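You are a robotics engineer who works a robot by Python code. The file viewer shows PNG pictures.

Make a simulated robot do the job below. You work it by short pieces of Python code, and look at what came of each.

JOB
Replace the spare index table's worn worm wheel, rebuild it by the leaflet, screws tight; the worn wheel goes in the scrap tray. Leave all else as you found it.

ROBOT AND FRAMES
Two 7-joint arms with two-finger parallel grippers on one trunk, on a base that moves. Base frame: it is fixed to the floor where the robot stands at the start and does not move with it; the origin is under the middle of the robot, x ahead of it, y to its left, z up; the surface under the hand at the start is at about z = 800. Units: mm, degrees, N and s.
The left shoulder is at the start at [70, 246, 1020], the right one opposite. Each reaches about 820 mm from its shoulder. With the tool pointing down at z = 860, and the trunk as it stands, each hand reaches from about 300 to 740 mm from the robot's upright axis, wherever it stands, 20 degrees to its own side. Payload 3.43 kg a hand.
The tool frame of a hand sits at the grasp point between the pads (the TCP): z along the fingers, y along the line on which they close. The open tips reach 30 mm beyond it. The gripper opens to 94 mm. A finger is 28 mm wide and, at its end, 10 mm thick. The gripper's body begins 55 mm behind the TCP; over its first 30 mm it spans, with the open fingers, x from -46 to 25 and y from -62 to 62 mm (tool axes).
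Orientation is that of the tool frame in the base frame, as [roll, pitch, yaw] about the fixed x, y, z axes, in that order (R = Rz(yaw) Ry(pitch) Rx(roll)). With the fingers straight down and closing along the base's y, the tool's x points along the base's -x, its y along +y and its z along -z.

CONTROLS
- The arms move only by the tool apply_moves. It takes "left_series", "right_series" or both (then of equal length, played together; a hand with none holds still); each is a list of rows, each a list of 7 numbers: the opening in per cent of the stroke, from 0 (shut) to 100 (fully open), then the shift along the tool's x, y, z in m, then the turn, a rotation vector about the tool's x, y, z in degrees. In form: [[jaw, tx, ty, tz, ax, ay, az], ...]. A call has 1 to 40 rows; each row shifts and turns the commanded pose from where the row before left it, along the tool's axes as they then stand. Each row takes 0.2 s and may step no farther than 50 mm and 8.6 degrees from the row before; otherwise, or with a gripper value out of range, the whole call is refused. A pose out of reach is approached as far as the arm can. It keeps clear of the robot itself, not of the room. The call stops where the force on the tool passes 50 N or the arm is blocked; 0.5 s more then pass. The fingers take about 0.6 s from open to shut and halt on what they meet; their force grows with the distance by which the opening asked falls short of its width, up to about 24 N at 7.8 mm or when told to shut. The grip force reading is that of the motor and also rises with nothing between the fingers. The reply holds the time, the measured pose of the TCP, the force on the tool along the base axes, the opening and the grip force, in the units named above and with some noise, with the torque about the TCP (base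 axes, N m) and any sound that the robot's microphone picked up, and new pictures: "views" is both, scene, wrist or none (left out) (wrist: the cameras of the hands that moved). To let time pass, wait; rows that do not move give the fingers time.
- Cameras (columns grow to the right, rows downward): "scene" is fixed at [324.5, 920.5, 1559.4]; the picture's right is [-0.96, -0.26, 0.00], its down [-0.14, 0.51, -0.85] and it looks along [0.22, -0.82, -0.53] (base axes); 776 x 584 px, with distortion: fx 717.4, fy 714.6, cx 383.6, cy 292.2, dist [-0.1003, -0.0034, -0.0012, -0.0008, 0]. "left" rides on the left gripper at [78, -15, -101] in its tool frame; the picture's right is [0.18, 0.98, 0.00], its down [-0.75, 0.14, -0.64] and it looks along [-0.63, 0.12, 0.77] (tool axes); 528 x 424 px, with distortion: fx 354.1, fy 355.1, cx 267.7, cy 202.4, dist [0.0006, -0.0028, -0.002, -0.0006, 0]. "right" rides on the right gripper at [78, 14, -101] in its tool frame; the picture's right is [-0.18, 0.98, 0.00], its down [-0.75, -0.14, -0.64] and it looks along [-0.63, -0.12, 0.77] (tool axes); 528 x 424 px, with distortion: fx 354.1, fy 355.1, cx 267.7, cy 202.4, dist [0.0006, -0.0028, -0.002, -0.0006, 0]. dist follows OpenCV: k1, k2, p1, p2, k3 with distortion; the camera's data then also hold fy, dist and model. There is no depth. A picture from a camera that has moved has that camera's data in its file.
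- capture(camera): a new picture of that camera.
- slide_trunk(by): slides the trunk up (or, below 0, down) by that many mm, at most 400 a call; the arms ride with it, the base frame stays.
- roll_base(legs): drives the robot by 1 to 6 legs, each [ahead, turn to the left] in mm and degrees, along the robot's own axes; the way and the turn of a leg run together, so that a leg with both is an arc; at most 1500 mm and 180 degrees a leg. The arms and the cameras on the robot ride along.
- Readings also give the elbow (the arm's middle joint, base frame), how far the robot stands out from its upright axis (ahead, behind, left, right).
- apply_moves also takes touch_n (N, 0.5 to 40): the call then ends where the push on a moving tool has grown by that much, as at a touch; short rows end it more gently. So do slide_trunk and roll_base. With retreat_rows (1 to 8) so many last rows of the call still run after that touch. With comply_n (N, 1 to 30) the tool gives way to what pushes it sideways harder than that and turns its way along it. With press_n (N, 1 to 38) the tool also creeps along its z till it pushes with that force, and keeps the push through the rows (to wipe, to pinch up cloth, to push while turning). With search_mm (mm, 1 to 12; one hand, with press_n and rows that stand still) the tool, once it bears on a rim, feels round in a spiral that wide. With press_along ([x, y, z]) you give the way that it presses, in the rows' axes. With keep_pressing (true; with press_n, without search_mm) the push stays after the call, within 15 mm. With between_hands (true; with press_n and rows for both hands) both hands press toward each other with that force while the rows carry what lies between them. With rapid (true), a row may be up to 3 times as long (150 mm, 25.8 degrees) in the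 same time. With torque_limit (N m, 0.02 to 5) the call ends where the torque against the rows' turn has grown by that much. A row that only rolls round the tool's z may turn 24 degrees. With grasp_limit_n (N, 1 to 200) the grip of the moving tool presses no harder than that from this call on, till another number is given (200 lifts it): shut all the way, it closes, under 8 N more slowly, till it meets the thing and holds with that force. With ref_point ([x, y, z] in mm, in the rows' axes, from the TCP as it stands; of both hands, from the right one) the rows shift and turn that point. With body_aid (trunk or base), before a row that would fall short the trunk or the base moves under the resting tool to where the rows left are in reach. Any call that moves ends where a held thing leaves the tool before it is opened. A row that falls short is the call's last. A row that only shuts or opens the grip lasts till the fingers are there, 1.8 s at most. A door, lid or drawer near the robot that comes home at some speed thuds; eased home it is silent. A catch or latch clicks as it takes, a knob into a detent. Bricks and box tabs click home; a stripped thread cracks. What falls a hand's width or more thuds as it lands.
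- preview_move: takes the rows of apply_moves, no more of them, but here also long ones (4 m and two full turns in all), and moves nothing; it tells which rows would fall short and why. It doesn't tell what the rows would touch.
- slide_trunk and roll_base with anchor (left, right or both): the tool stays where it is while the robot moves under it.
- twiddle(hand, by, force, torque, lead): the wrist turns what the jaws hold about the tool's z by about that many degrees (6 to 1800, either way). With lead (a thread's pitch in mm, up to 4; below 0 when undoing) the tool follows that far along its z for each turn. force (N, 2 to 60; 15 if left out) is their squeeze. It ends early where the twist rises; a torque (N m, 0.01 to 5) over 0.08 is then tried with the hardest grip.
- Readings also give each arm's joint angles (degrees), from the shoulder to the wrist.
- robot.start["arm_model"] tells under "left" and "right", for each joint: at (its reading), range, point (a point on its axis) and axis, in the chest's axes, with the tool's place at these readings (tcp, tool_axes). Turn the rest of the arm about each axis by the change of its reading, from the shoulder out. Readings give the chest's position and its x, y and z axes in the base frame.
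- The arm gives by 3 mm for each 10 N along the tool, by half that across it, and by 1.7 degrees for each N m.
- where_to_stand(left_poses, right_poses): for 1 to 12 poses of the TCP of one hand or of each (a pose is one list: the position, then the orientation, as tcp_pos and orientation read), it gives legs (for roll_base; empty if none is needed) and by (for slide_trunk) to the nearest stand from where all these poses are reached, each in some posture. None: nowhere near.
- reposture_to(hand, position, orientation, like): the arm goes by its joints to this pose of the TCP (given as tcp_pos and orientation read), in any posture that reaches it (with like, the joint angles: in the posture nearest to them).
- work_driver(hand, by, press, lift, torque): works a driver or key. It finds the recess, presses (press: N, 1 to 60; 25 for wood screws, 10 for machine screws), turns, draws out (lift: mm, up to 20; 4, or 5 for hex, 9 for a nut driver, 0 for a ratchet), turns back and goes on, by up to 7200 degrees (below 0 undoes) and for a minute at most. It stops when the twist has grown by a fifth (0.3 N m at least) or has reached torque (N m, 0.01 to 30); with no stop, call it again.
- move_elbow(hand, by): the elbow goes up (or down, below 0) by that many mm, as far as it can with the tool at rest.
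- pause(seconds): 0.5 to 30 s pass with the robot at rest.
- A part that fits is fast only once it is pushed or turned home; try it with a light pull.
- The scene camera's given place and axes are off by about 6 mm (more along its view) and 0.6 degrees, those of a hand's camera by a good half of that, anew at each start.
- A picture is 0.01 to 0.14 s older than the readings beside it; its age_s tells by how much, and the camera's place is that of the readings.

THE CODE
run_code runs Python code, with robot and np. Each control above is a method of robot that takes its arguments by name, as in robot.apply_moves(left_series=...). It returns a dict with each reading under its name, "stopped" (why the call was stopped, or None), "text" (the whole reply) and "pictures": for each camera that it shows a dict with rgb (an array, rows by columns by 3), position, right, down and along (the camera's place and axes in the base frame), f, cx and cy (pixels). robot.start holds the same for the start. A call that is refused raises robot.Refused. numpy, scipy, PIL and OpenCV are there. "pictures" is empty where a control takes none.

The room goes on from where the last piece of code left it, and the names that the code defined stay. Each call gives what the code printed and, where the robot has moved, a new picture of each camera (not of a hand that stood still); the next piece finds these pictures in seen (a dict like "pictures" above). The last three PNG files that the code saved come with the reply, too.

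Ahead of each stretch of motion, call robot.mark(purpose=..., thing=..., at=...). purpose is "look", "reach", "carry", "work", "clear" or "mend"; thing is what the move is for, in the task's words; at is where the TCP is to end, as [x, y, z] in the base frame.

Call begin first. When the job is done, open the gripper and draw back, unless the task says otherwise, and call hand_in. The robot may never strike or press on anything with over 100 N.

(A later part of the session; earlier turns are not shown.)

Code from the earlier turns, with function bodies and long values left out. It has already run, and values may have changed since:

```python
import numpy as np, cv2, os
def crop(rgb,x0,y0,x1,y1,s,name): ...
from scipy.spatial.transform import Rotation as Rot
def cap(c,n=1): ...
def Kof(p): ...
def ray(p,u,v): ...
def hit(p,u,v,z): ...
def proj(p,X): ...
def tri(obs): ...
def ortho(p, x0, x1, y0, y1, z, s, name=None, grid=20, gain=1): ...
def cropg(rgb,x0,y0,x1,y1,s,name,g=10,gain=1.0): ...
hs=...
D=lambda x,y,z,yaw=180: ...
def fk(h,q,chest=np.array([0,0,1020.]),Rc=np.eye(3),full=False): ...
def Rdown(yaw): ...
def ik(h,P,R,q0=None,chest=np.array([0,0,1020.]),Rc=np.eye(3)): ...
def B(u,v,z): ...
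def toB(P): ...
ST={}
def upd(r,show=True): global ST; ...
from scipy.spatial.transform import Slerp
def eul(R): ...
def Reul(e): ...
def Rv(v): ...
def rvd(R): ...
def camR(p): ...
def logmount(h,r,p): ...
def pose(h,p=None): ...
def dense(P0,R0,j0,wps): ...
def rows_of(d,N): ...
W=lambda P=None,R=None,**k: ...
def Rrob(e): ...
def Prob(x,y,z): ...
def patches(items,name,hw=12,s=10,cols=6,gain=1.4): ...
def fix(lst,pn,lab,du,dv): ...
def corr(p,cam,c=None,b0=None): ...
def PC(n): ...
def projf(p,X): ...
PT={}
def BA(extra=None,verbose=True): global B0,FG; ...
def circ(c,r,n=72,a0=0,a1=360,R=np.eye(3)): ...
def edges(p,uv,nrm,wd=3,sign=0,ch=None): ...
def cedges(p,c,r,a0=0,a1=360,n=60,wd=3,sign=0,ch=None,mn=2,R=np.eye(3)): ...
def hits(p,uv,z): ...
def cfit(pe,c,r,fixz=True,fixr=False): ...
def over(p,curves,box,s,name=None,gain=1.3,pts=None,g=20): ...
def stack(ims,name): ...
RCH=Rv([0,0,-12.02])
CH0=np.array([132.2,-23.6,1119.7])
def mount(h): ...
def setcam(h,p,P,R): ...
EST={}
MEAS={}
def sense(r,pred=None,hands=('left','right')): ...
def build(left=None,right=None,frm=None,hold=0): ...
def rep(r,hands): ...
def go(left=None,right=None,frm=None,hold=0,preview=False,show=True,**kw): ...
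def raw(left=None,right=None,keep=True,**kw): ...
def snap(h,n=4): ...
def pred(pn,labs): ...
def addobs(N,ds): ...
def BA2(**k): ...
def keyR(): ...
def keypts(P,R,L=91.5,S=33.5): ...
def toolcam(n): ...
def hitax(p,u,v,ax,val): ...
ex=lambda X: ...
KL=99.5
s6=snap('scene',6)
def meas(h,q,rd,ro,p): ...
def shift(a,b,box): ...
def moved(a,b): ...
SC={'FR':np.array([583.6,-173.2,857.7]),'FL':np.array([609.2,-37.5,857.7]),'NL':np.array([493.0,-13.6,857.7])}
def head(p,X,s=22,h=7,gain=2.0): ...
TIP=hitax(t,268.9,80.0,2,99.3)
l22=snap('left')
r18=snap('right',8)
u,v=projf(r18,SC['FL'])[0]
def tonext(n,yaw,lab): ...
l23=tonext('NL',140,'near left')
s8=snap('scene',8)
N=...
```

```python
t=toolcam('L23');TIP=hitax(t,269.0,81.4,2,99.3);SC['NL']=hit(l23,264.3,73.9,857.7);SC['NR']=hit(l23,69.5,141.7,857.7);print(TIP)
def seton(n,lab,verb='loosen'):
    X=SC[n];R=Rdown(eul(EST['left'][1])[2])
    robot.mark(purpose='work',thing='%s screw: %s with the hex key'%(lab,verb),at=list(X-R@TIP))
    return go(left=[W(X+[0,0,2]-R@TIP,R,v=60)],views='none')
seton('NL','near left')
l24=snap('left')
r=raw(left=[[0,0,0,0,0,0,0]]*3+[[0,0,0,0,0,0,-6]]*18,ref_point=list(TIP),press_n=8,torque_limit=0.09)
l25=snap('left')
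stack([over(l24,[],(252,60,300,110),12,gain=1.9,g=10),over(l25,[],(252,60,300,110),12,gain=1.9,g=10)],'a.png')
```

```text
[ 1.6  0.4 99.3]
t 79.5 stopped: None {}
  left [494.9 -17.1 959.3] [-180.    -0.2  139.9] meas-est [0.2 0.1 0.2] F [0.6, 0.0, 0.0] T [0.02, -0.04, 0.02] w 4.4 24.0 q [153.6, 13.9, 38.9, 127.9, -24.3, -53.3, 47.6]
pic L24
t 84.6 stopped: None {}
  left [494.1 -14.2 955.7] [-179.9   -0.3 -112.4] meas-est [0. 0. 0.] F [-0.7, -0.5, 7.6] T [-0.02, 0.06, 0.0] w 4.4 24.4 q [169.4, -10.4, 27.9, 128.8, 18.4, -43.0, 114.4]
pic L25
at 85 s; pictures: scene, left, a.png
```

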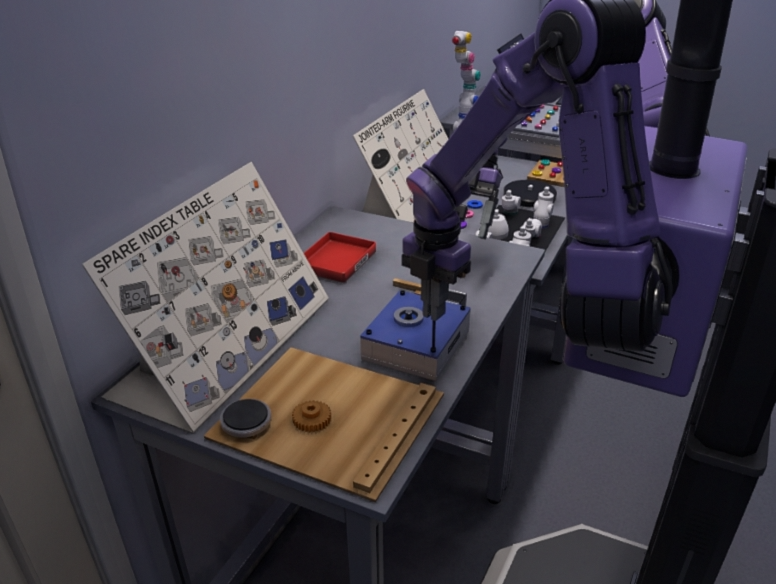

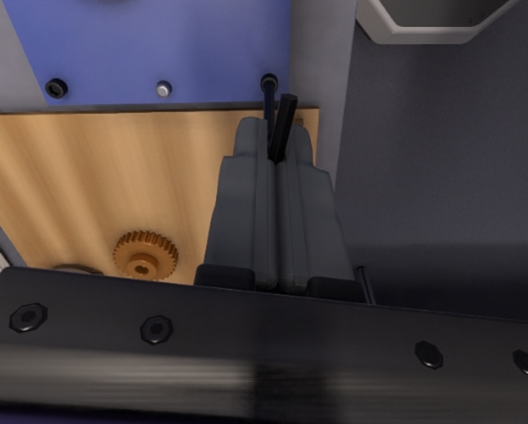

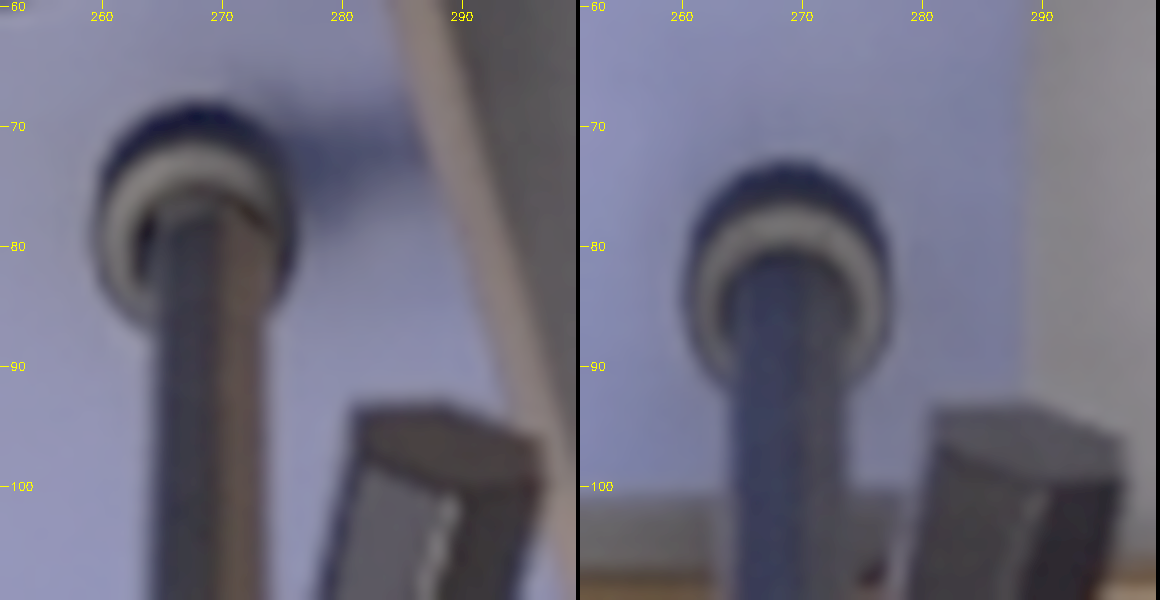

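```python
TIP=np.array([.6,.1,99.3])
robot.mark(purpose='work',thing='near left screw: check that the hex key drives it',at=list(EST['left'][0]))
r=raw(left=[[0,0,0,0,0,0,0]]*2+[[0,0,0,0,0,0,6]]*23,ref_point=list(TIP),press_n=10,torque_limit=0.15)
l26=snap('left')
stack([over(l26,[],(252,60,300,110),12,gain=1.9,g=10),head(l25,SC['FL']),head(l23,SC['NL']),head(l23,SC['NR'])],'a.png')
```

```text
t 89.1 stopped: stopped in row 19 (left hand): the torque grew by the amount asked; the commanded pose is now the measured one {'stopped in row 19 (left hand)': 'the torque grew by the amount asked; the commanded pose is now the measured one'}
  left [495.  -15.8 956.1] [-179.8   -0.3  151.9] meas-est [0. 0. 0.] F [-2.1, -0.1, 1.1] T [0.0, 0.17, 0.03] w 4.4 23.5 q [157.6, 8.2, 35.2, 128.1, -16.4, -48.4, 50.4]
pic L26
at 89 s; pictures: scene, left, a.png
```

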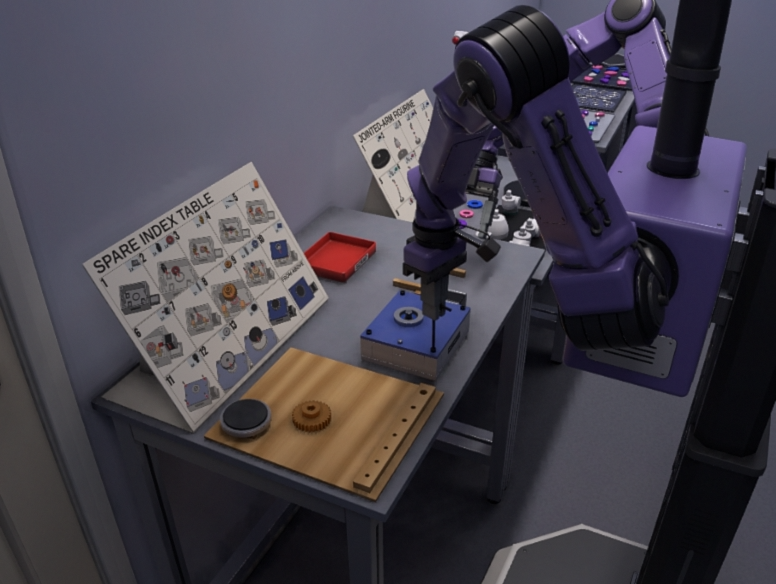

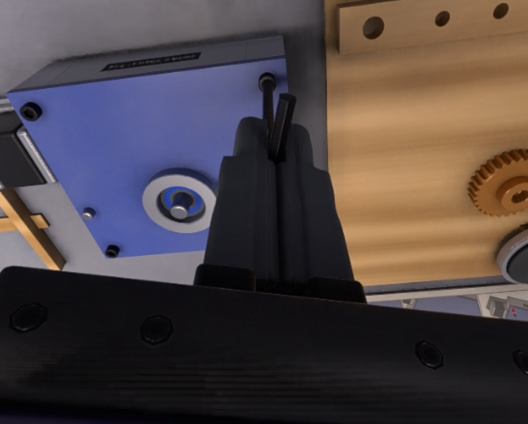

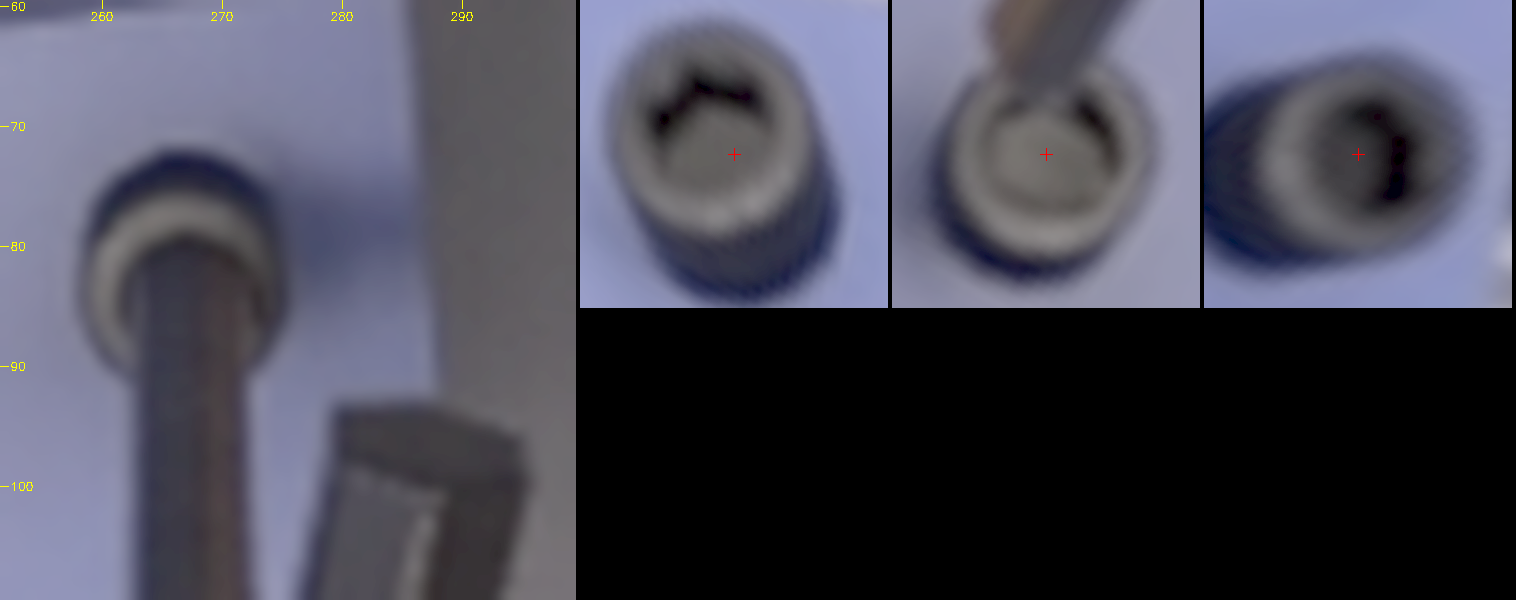

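```python
TIP=np.array([.9,-.3,99.3])
robot.mark(purpose='work',thing='near left screw: loosen with the hex key',at=list(EST['left'][0]))
r=raw(left=[[0,0,0,0,0,0,0]]*2+[[0,0,0,0,0,0,-6]]*12,ref_point=list(TIP),press_n=8,torque_limit=0.09)
l27=snap('left')
stack([over(l27,[],(252,60,300,110),12,gain=1.9,g=10),cropg(cv2.rotate(l26['rgb'][40:85,90:215],cv2.ROTATE_180),0,0,125,45,7,None,500,2)],'a.png')
```

```text
t 90.9 stopped: stopped in row 7 (left hand): the torque grew by the amount asked; the commanded pose is now the measured one {'stopped in row 7 (left hand)': 'the torque grew by the amount asked; the commanded pose is now the measured one'}
  left [495.7 -15.5 955.7] [-179.6   -0.7  166.5] meas-est [0. 0. 0.] F [-0.6, -1.1, 0.3] T [-0.05, 0.14, 0.0] w 4.4 23.9 q [159.8, 4.9, 33.3, 128.0, -10.3, -46.5, 58.8]
pic L27
at 91 s; pictures: scene, left, a.png
```

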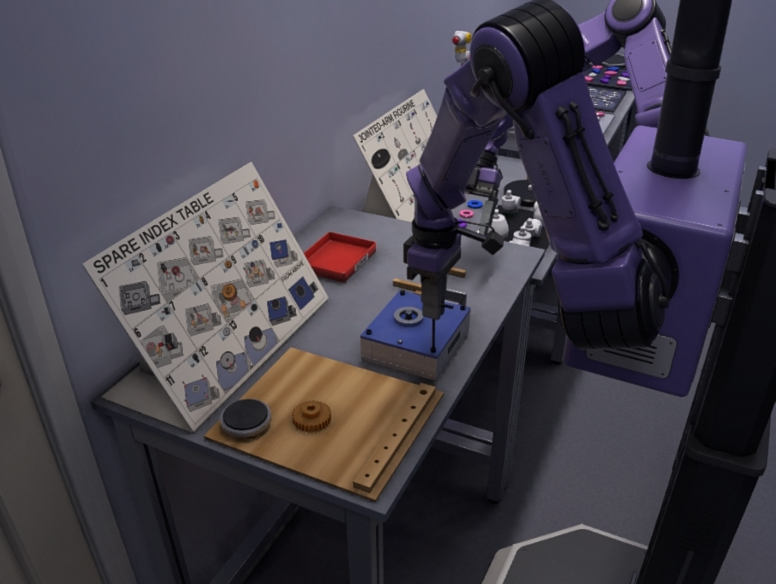

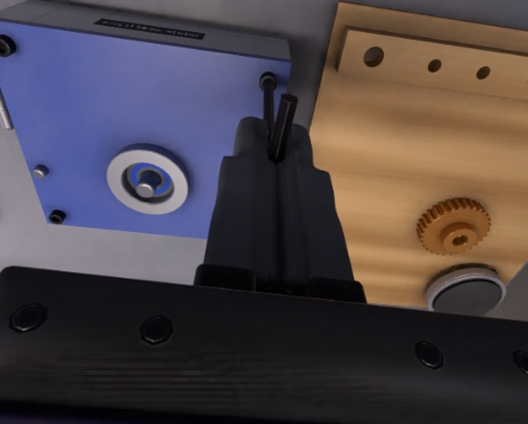

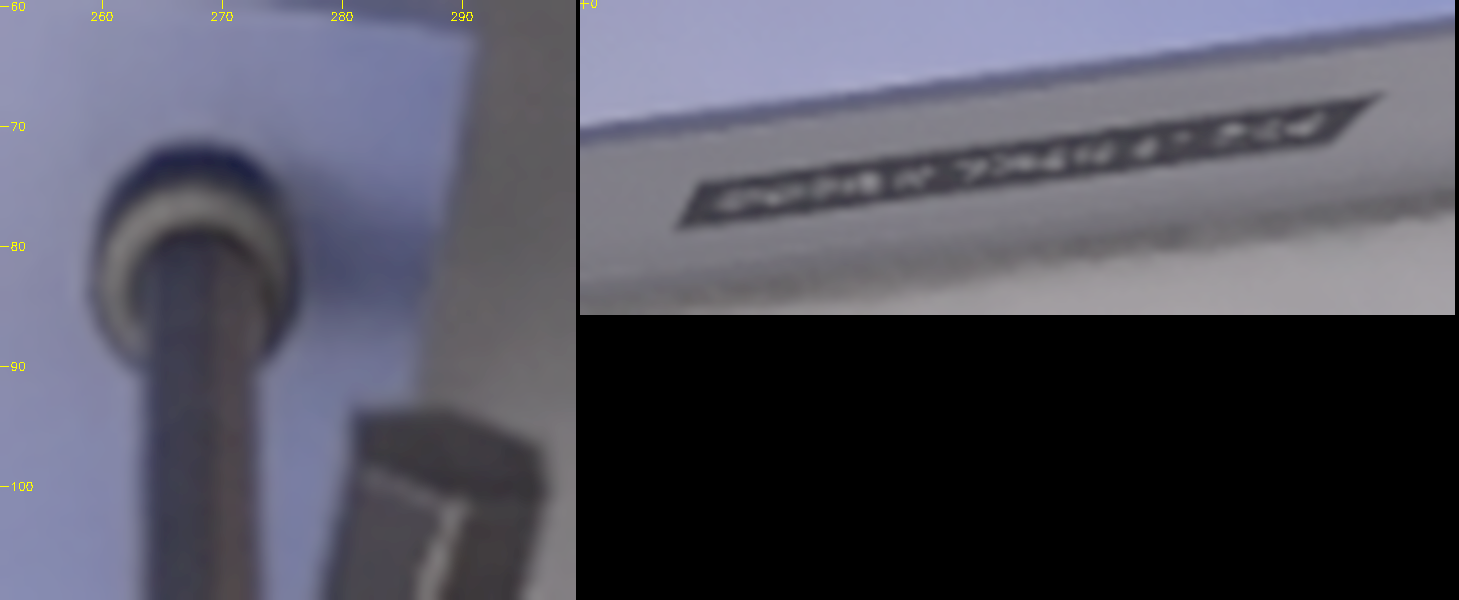

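```python
TIP=np.array([1.3,-.1,99.3])
r=raw(left=[[0,0,0,0,0,0,0]]*2+[[0,0,0,0,0,0,-6]]*9,ref_point=list(TIP),press_n=8,torque_limit=0.35)
if not r['stopped']:
    l28=tonext('NR',140,'near right')
```

```text
t 93.6 stopped: None {}
  left [494.4 -14.4 955. ] [-179.7   -0.6 -139.7] meas-est [0. 0. 0.] F [-0.4, -0.7, 8.2] T [0.02, -0.03, -0.01] w 4.4 24.0 q [167.3, -7.0, 28.6, 128.6, 12.1, -42.8, 92.1]
t 96.9 stopped: None {}
  left [ 469.5 -153.9  972.7] [179.8  -0.4 140.1] meas-est [0. 0. 0.] F [-0.2, 0.0, 0.2] T [-0.05, -0.03, -0.01] w 4.4 24.7 q [146.4, -5.3, 52.7, 106.9, -13.6, -60.9, 57.2]
pic L28
screw px [[268.2  70.9]] tip px [[267.9  81.8]]
at 97 s; pictures: scene, left, b.png
```

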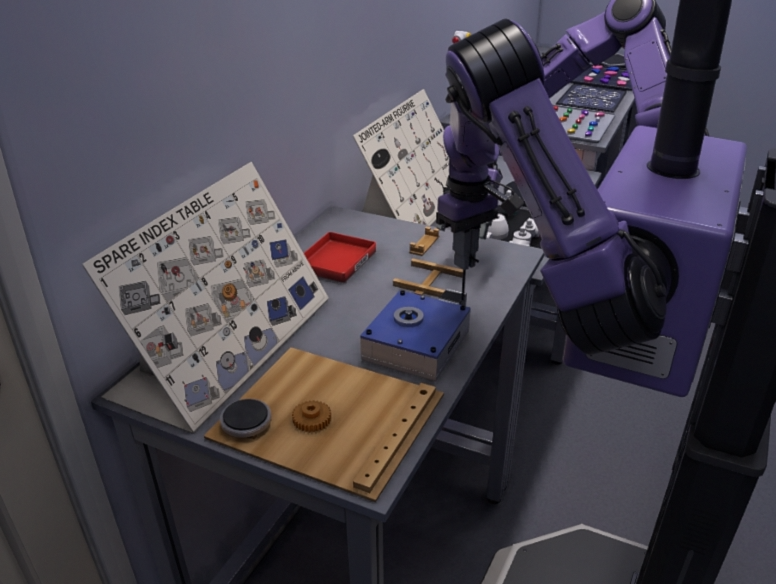

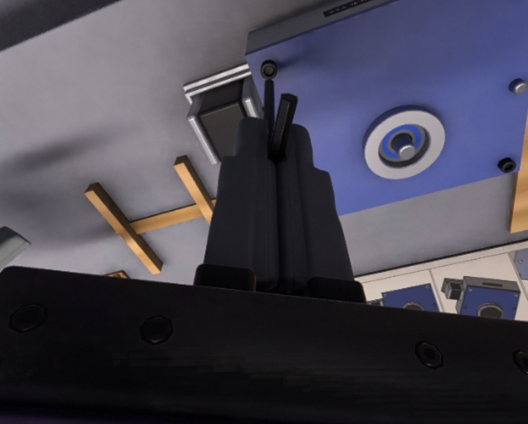

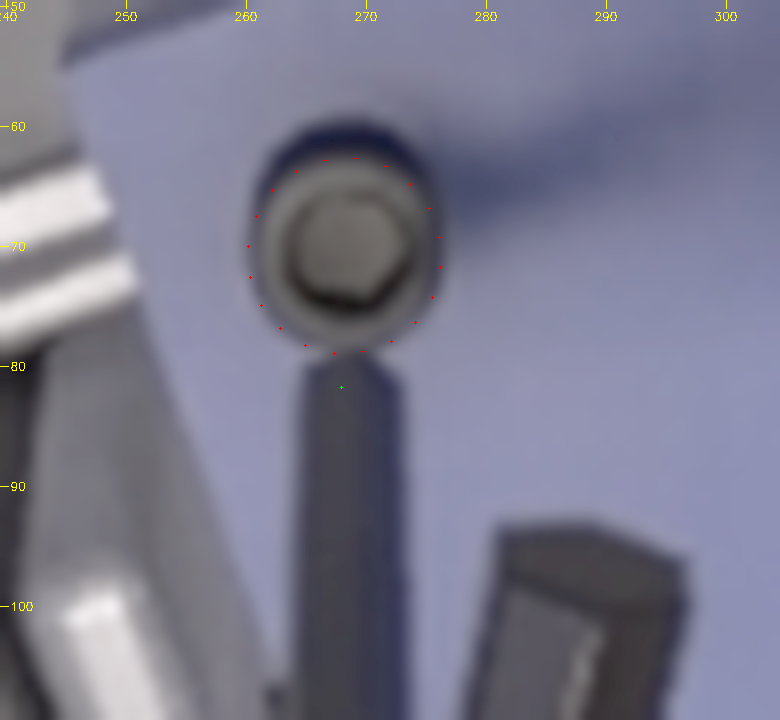

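```python
t=toolcam('L28');TIP=hitax(t,268.8,83.2,2,99.3);SC['NR']=hit(l28,268.4,70.5,857.7);print(TIP,SC['NR'])
seton('NR','near right')
r=raw(left=[[0,0,0,0,0,0,0]]*3+[[0,0,0,0,0,0,-6]]*17,ref_point=list(TIP),press_n=8,torque_limit=0.3)
l29=snap('left')
# holes in the strip, from two hand-camera pictures
l27=PC('L27');l26=PC('L26');l22=PC('L22')
N=[('L27','H0',373.5,56.5),('L27','H1',434.5,66),('L27','H2',483,73),('L26','H0',373.5,27.5),('L26','H1',442.5,18.5),('L26','H2',501,11),('L22','H0',414,177),('L22','H1',392.5,214.5),('L22','H2',378,241),('L22','H3',363.5,266),('L21','H0',506,42),('L21','H1',514,97),('L21','H2',519.5,135)]
patches(N,'a.png',hw=14,s=8)
```

```text
[ 0.6  0.5 99.3] [ 467.8 -151.9  857.7]
t 97.8 stopped: None {}
  left [ 468.  -152.1  958.9] [-180.    -0.   140.1] meas-est [ 0.1  0.4 -0.1] F [0.4, 0.0, -0.8] T [-0.04, -0.01, 0.01] w 4.4 24.2 q [145.8, -6.0, 51.8, 108.2, -15.4, -57.6, 56.8]
t 102.3 stopped: None {}
  left [ 468.6 -150.8  955.2] [ 180.     0.3 -118.1] meas-est [0. 0. 0.] F [-0.1, 1.2, 7.6] T [0.08, 0.03, -0.03] w 4.4 24.2 q [158.0, -17.7, 44.1, 108.0, 8.7, -51.9, 138.0]
pic L29
at 102 s; pictures: scene, left, a.png
```

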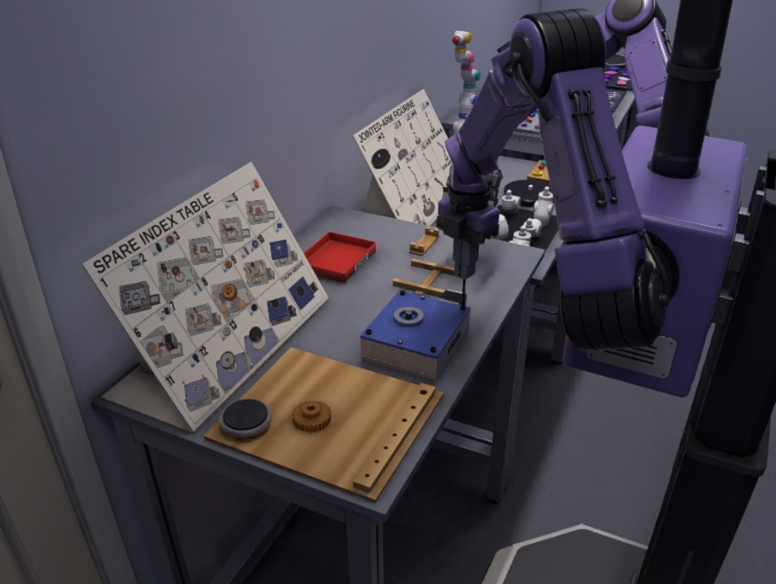

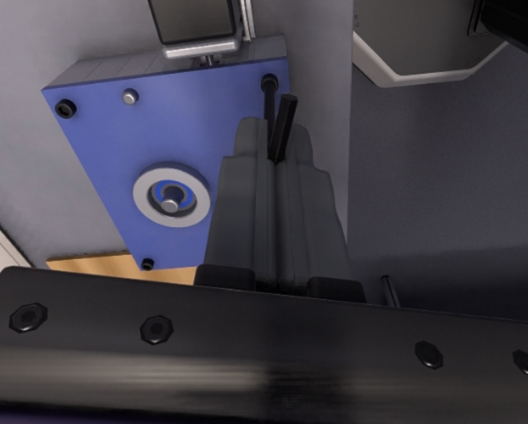

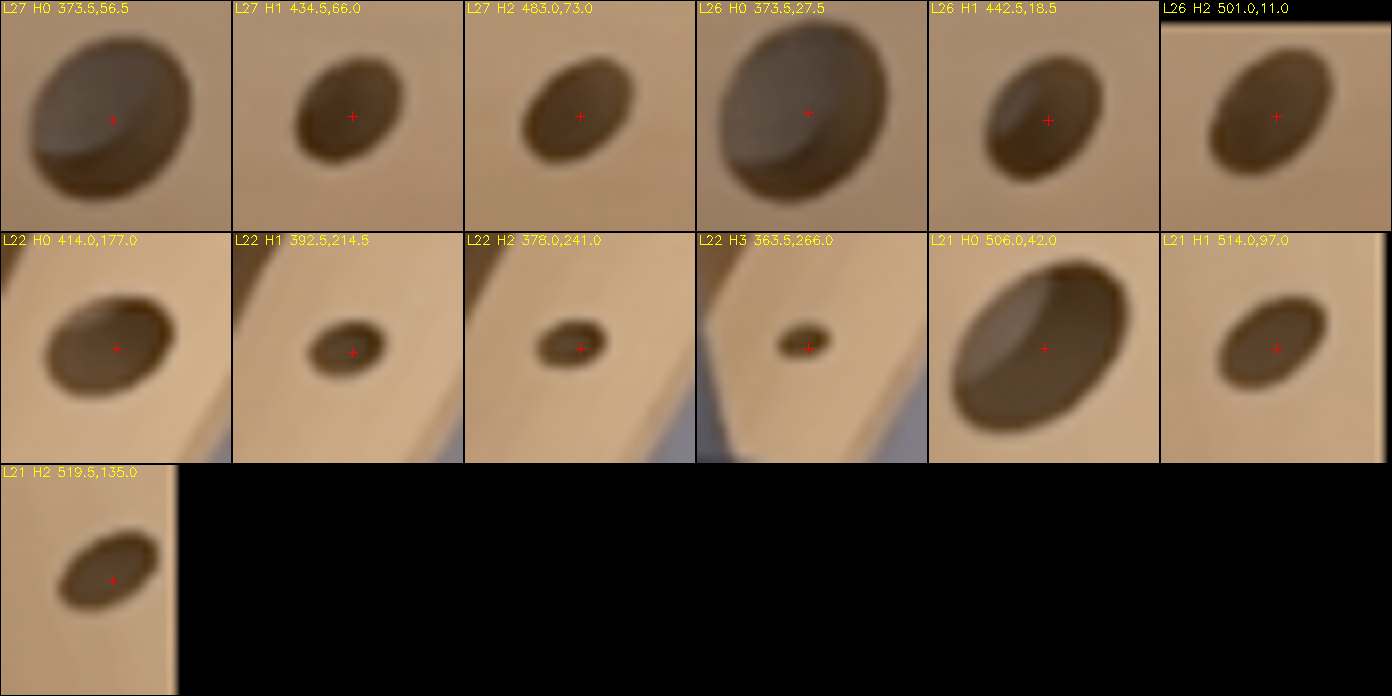

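```python
def holefit(p,X,r,it=3):
    c=np.array(X,float)
    for i in range(it):
        e=cedges(p,c,r,sign=1,wd=3 if i==0 else 2,n=36,ch=(1,0,0),mn=5);c,r,sd=cfit([(p,e)],c,r)
    return c,r,sd,e
HO={}
for n in('H0','H1','H2'):
    X,res=tri([(PC(o[0]),o[2]-.5,o[3]-.5) for o in N if o[1]==n]);r=6.8 if n=='H0' else 4.2
    pe=[]
    for pn in('L27','L26','L22','L21'):
        c,rr,sd,e=holefit(PC(pn),X,r);pe.append((PC(pn),e));print(n,pn,c,round(rr,2),round(sd,2))
    print(n,cfit(pe,X,r,fixz=False))
l0=PC('L0')
for i,(a,b) in enumerate(hs):
    c,rr,sd,e=holefit(l0,hit(l0,*b,818),[6.8,4.2,4.2,3.3,3.3,3.3,3.3][i]);HO[i]=c;print(i,c,toB(c),round(rr,2))
```

```text
H0 L27 [495.2  50.7 817.8] 6.29 0.05
H0 L26 [495.4  50.4 817.8] 6.3 0.06
H0 L22 [495.1  50.9 817.8] 6.12 0.08
H0 L21 [494.8  50.3 817.8] 6.23 0.05
H0 (array([495.2,  50.4, 818.2]), np.float64(6.244510162082621), np.float64(0.2671971248068263))
H1 L27 [502.8  90.3 818. ] 4.14 0.04
H1 L26 [502.8  90.  818. ] 4.18 0.06
H1 L22 [502.7  90.2 818. ] 3.97 0.05
H1 L21 [502.4  89.6 818. ] 4.11 0.07
H1 (array([502.7,  90. , 818.1]), np.float64(4.11368732681294), np.float64(0.2825153590342398))
H2 L27 [509.  122.7 818.4] 4.15 0.07
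H2 L26 [508.9 122.5 818.4] 4.15 0.05
H2 L22 [509.1 122.3 818.4] 3.89 0.06
H2 L21 [508.7 121.7 818.4] 4.05 0.06
H2 (array([509. , 122.6, 818. ]), np.float64(4.0947112842062525), np.float64(0.3328079379336027))
0 [495.2  52.1 818. ] [476.9 143.1 818. ] 6.21
1 [502.7  91.5 818. ] [477.  183.3 818. ] 4.05
2 [508.9 124.1 818. ] [477.1 216.4 818. ] 4.07
3 [515.6 158.6 818. ] [477.2 251.5 818. ] 3.12
4 [521.2 188.1 818. ] [477.2 281.6 818. ] 3.07
5 [526.9 217.7 818. ] [477.3 311.8 818. ] 3.04
6 [532.4 247.4 818. ] [477.2 341.9 818. ] 3.05
at 102 s; pictures: none, as the robot has not moved
```

```python
for i in HO: HO[i]=HO[i]+[0,-1.5,0]
P,R=EST['left'];R2_=Rdown(169.3);X=HO[1];TIP=np.array([.8,.3,99.3])
robot.mark(purpose='carry',thing='hex key to a spare hole of the strip',at=list(X+[0,0,KL-17]))
r=go(left=[W(P+[0,0,32],b=15,v=120),W(np.r_[X[:2],985]-[0,0,0],R2_,b=45),W(X+[0,0,16]-R2_@TIP,R2_,v=120)],views='none')
l30=snap('left',6);P,R=EST['left']
c,rr,sd,e=holefit(l30,X,4.1);print(c,rr,sd)
over(l30,[circ(X,4.1,20),[P+R@TIP]],(240,50,305,110),12,'b.png',gain=1.5,g=10,pts=e);print(projf(l30,P+R@TIP))
for i in (0,2,3,4,5,6):
    u,v=projf(l30,HO[i])[0]
    if 8<u<520 and 8<v<260: c,rr,sd,e=holefit(l30,HO[i],[6.2,4.1,4.1,3.1,3.1,3.1,3.1][i]);print(i,c,round(rr,2),round(sd,2),c-HO[i])
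```

```text
t 105.9 stopped: None {}
  left [503.4  89.8 928.2] [-179.6   -0.   169.4] meas-est [0. 0. 0.] F [-0.6, -0.3, -0.2] T [0.0, 0.01, -0.02] w 4.4 23.7 q [154.8, 37.3, 24.8, 139.4, -47.1, -57.6, 79.5]
pic L30
[502.2  89.1 818. ] 4.153443139014477 0.12156933412413828
[[268.5  82.8]]
0 [494.5  49.7 818. ] 6.25 0.07 [-0.7 -0.9  0. ]
2 [508.3 121.6 818. ] 4.13 0.04 [-0.6 -1.   0. ]
3 [514.9 156.  818. ] 3.23 0.06 [-0.7 -1.1  0. ]
4 [520.5 185.5 818. ] 3.21 0.07 [-0.6 -1.1  0. ]
5 [526.1 215.1 818. ] 3.2 0.06 [-0.7 -1.2  0. ]
6 [531.8 244.5 818. ] 3.21 0.04 [-0.6 -1.3  0. ]
at 106 s; pictures: scene, left, b.png
```

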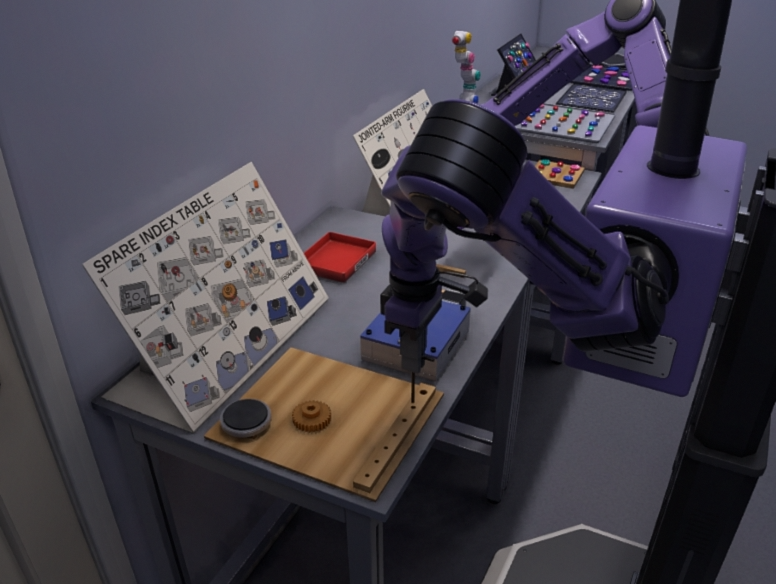

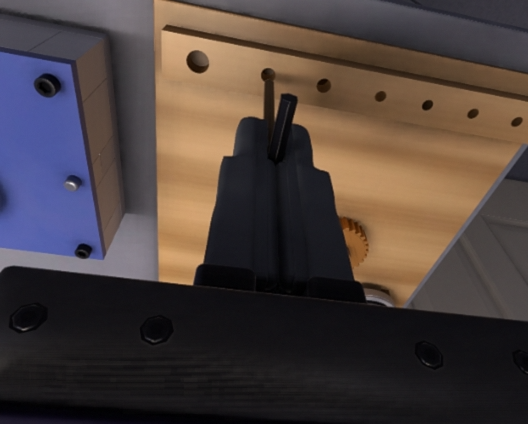

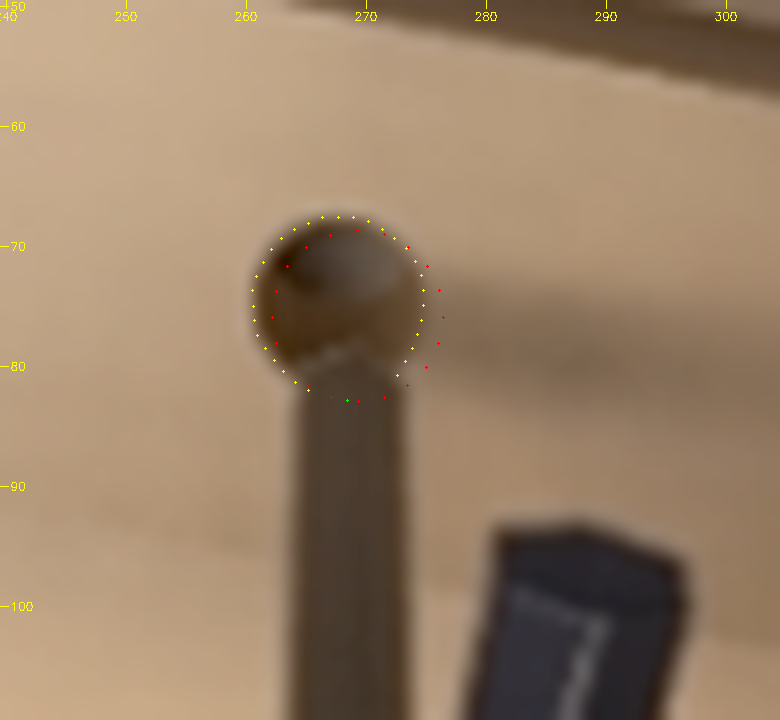

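```python
HO={0:np.array([494.5,49.7,818]),1:np.array([502.2,89.1,818]),2:np.array([508.3,121.6,818]),3:np.array([514.9,156.0,818]),4:np.array([520.5,185.5,818]),5:np.array([526.1,215.1,818]),6:np.array([531.8,244.5,818])}
R=Rdown(169.3);X=HO[1]
r=go(left=[W(X+[0,0,3]-R@TIP,R,v=25,b=1),W(X+[0,0,-21]-R@TIP,R,v=20)],touch_n=4,views='none')
print('tip',EST['left'][0]+EST['left'][1]@TIP)
```

```text
t 108.0 stopped: stopped in row 8 (left hand): the force on the tool changed by as much as was asked; the commanded pose now lies on the row's line, as far along as the tool got {'stopped in row 8 (left hand)': "the force on the tool changed by as much as was asked; the commanded pose now lies on the row's line, as far along as the tool got"}
  left [503.6  87.4 906.1] [180.   -0.4 169.4] meas-est [0. 0. 0.] F [0.6, -0.4, 0.3] T [0.0, -0.01, 0.02] w 4.4 23.5 q [150.5, 34.9, 24.7, 138.7, -51.4, -53.9, 81.1]
tip [502.2  88.  806.8]
at 108 s; pictures: scene, left
```

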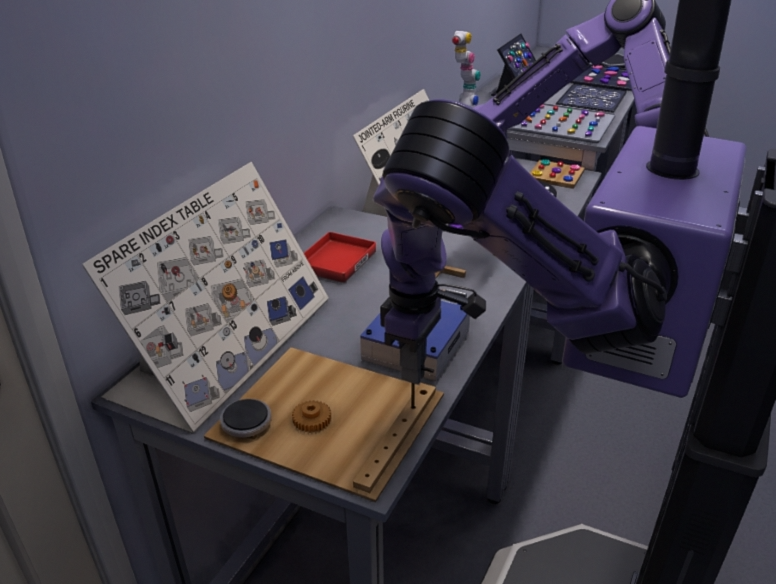

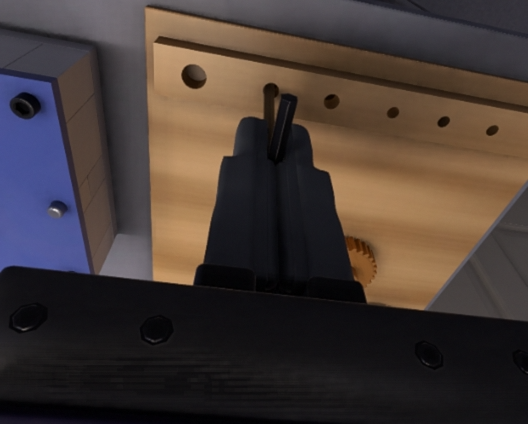

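```python
PIV=TIP-[0,0,5.5];XP=np.r_[HO[1][:2],806.8+5.5+.4]
def about(Xp,piv,R0,R1,n=8,X0=None,v=200):
    sl=Slerp([0,1],Rot.from_matrix([R0,R1]));X0=Xp if X0 is None else X0
    return [W(X0+(Xp-X0)*min(1,3*s)-sl(s).as_matrix()@piv,sl(s).as_matrix(),b=3,v=v) for s in np.linspace(0,1,n+1)[1:]]
P,R=EST['left']
for yaw in (240,255):
    for tl in (10,15):
        Rt=Rdown(yaw)@Rv([0,-tl,0]);print(yaw,tl,ik('left',XP-Rt@PIV,Rt,ST['left_joint angles'],CH0,RCH))
Rt=Rdown(250)@Rv([0,-10,0]);lw=about(XP,PIV,R,Rt,X0=P+R@PIV);go(left=lw,preview=True);print(XP-Rt@PIV)
```

```text
240 10 (array([161.5,  -0.6,  22.8, 139.2, -27.4, -33.6, 135. ]), np.float64(0.0033579892211873935))
240 15 (array([162.4,  -7.1,  26.5, 138.5, -25.9, -34.5, 139.6]), np.float64(0.0037018245078163873))
255 10 (array([160.8,  -2.7,  21.8, 136.7, -19.1, -35.8, 143.1]), np.float64(0.003392439918447438))
255 15 (array([160.6,  -8.2,  25.1, 134.7, -17.7, -38.9, 147.8]), np.float64(0.0036315337085153572))
14 rows: every row is in reach
[497.2  74.4 905.2]
at 108 s; pictures: scene
```

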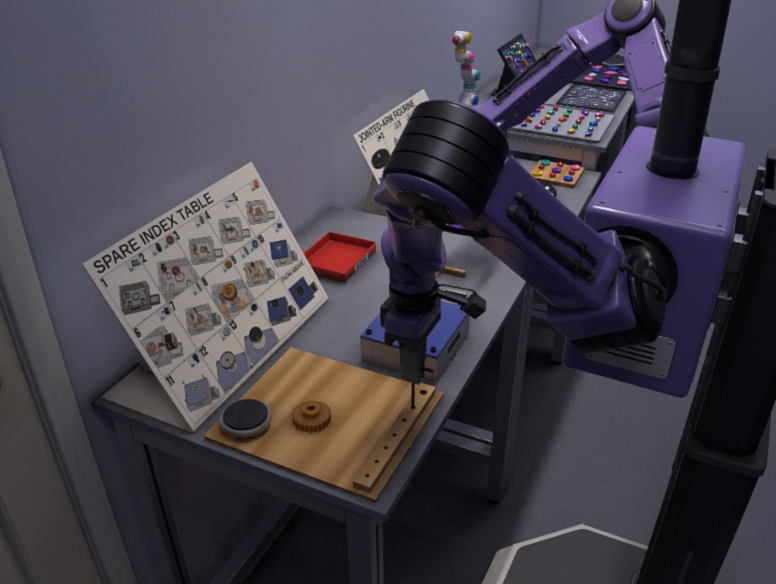

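```python
robot.mark(purpose='carry',thing='hex key: stand it leaning in the spare hole',at=list(XP-Rt@PIV))
r=go(left=lw,views='none')
l31=snap('left')
robot.mark(purpose='clear',thing='hex key',at=list(EST['left'][0]))
r=raw(left=[[9,0,0,0,0,0,0]]*3,views='none')
l32=snap('left');s9=snap('scene',6)
stack([over(l31,[],(230,60,330,180),5,gain=1.7),over(l32,[],(230,60,330,180),5,gain=1.7),over(s9,[],(385,330,465,425),6,gain=1.5)],'a.png')
```

```text
t 111.1 stopped: None {}
  left [496.6  74.9 905.7] [-179.8   10.1 -110.1] meas-est [-0.4  0.3  0.4] F [0.2, -0.4, -1.3] T [-0.01, -0.03, 0.01] w 4.4 23.9 q [159.2, 3.0, 23.6, 138.0, -31.2, -38.0, 149.6]
pic L31
t 112.0 stopped: None {}
  left [496.3  75.  905.7] [-179.8   10.2 -110.2] meas-est [-0.4  0.2 -0. ] F [0.3, 0.5, -0.9] T [-0.01, -0.03, 0.0] w 8.8 0.1 q [159.1, 2.9, 23.6, 138.0, -31.1, -38.0, 149.6]
pic L32
pic S9
at 112 s; pictures: scene, left, a.png
```

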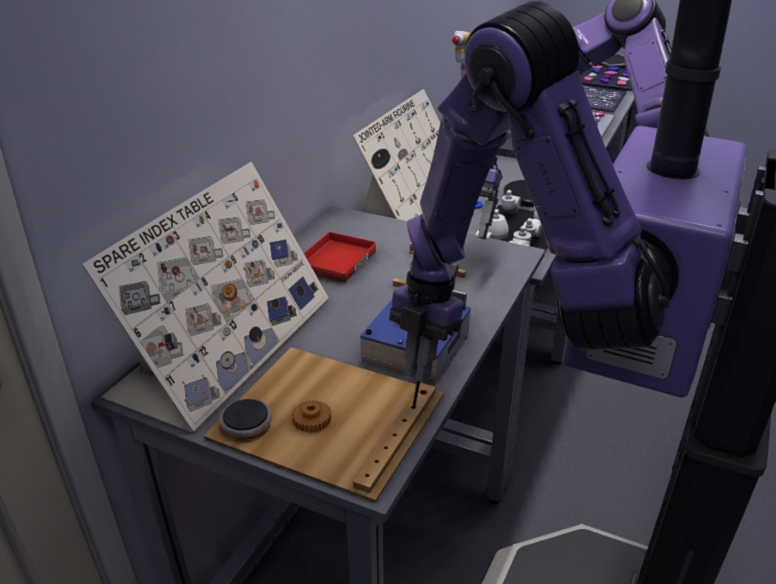

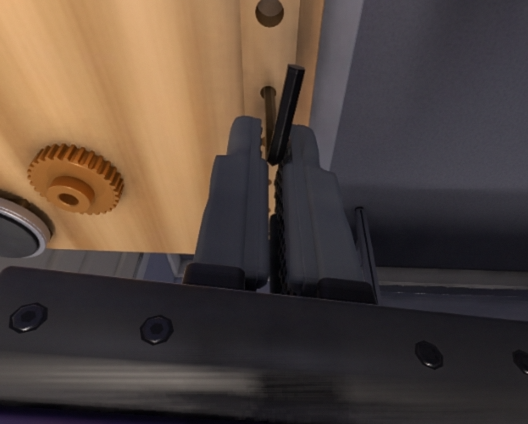

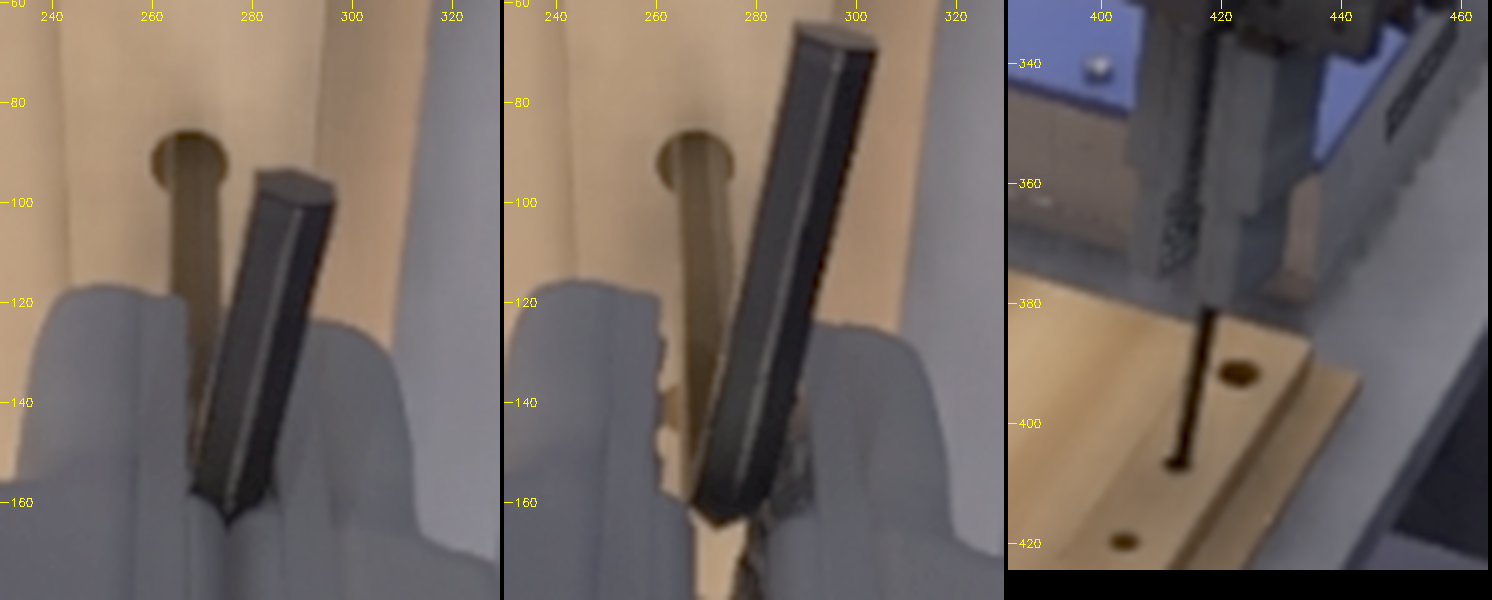

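```python
KEY_PARK=(EST['left'][0].copy(),EST['left'][1].copy())
P,R=EST['left']
robot.mark(purpose='reach',thing='near left screw',at=list(SC['NL']+[0,0,25]))
r=go(left=[W(P-6*R[:,2],jaw=20,v=50,b=3),W(P-48*R[:,2],b=20),W(SC['NL']+[0,0,85],Rdown(169.3),jaw=22,b=25),W(SC['NL']+[0,0,42],v=120)],views='none')
l33=snap('left',6);s10=snap('scene',6);P,R=EST['left']
stack([over(l33,[circ(SC['NL'],4.8,20)],(220,70,330,170),7,gain=1.8,g=10),over(s10,[],(385,330,465,425),7,gain=1.5)],'a.png')
l29=PC('L29');l28=PC('L28');print(toB(tri([(l29,165,52),(l28,218,163)])[0]))
```

```text
t 115.7 stopped: None {}
  left [493.9 -15.6 899.4] [180.    0.1 169.3] meas-est [ 0.3  0.3 -0.3] F [-0.9, -0.1, 0.0] T [-0.01, -0.02, -0.03] w 20.1 0.1 q [137.6, 19.1, 42.3, 128.5, -48.2, -53.3, 93.9]
pic L33
pic S10
[519.3 -99.3 900.4]
at 116 s; pictures: scene, left, a.png
```

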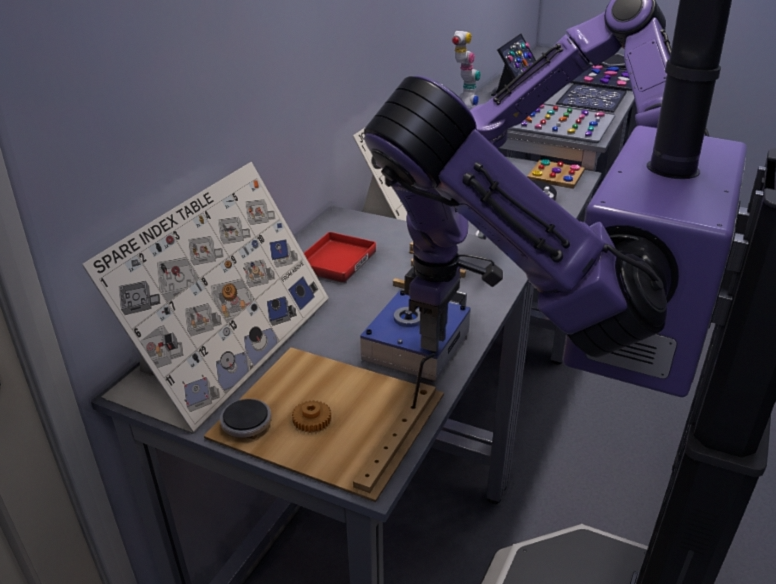

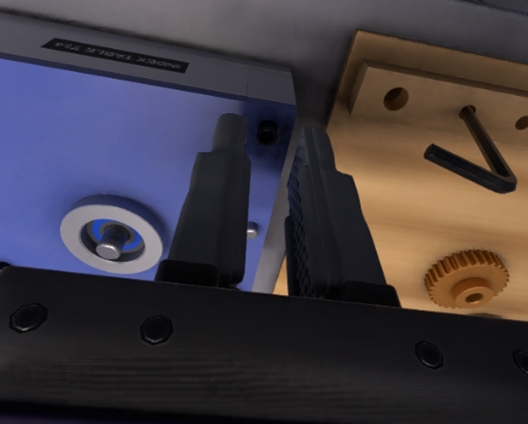

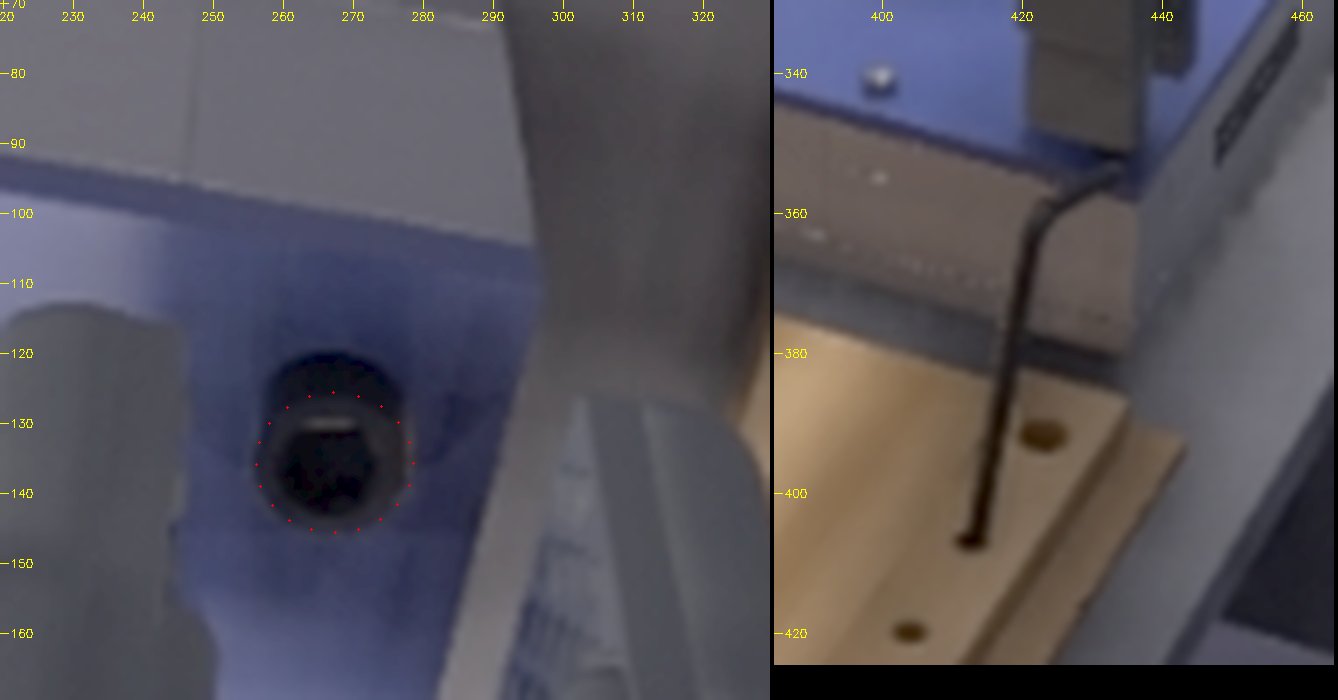

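```python
R=Rdown(169.3);X=SC['NL']
r=go(left=[W(np.r_[X[:2],879],R,jaw=19,v=15)],touch_n=3,views='none')
ZC=EST['left'][0][2];print('tips on cover at TCP z',ZC)
robot.mark(purpose='work',thing='near left screw: spin it out',at=[X[0],X[1],ZC+5])
r=raw(left=[[19,0,0,-.0008,0,0,0]],views='none')
r=robot.twiddle(hand='left',by=-1800,force=15,lead=-1.0);print(r['text']);sense(r)
l34=snap('left',6);s11=snap('scene',6)
stack([over(l34,[],(220,90,330,190),7,gain=1.8,g=10),over(s11,[],(395,310,475,405),7,gain=1.5)],'a.png')
```

```text
t 117.8 stopped: stopped in row 7 (left hand): the force on the tool changed by as much as was asked; the commanded pose now lies on the row's line, as far along as the tool got {'stopped in row 7 (left hand)': "the force on the tool changed by as much as was asked; the commanded pose now lies on the row's line, as far along as the tool got"}
  left [494.1 -15.  883.1] [-180.     0.   169.4] meas-est [0. 0. 0.] F [1.3, -0.8, 0.2] T [0.01, 0.02, 0.0] w 22.1 0.0 q [135.9, 17.3, 40.8, 128.1, -50.8, -50.4, 94.3]
tips on cover at TCP z 883.1330528127833
t 118.4 stopped: None {}
  left [494.2 -14.9 883.6] [180.   -0.  169.4] meas-est [ 0.1  0.1 -0.2] F [-0.8, -0.4, -0.1] T [0.02, -0.01, 0.05] w 18.2 0.0 q [136.0, 17.4, 40.8, 128.1, -50.6, -50.6, 94.2]
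time_s: 194.8
left_tcp_pos: [493.6, -14.5, 886.8]
left_orientation: [179.7, -0.6, 61.4]
left_ft_force: [0.3, 0.7, -0.6]
left_mean force: [0.0, 0.11, 0.08]
left_torque: [-0.02, 0.02, -0.01]
left_grip_width: 15.8
left_grip_force: 0.0
left_joint angles: [115.2, 33.4, 59.1, 128.3, -61.5, -76.9, 2.8]
left_elbow: [511.6, 291.3, 1216.8]
right_tcp_pos: [502.9, -355.6, 929.3]
right_orientation: [-179.9, 35.0, -100.5]
right_ft_force: [0.2, 0.5, -0.1]
right_mean force: [0.09, -0.22, 0.13]
right_torque: [0.04, 0.01, 0.0]
right_grip_width: 75.1
right_grip_force: 0.0
right_joint angles: [154.0, 41.4, 0.4, 116.2, 8.0, -50.8, -90.5]
right_elbow: [230.3, -494.1, 1303.3]
trunk travel left (down, up): [-701.0, 139.0]
robot x, y, heading: [130.8, -24.7, -11.8]
stands out: [488.0, 272.0, 458.0, 513.0]
chest position: [131.9, -24.4, 1120.1]
chest axes: [[0.9781, -0.2082, -0.0001], [0.2082, 0.9781, 0.0001], [0.0001, -0.0001, 1.0]]
fingers rolled: -972.0
strokes: 7
pic L34
pic S11
at 195 s; pictures: scene, left, a.png
```

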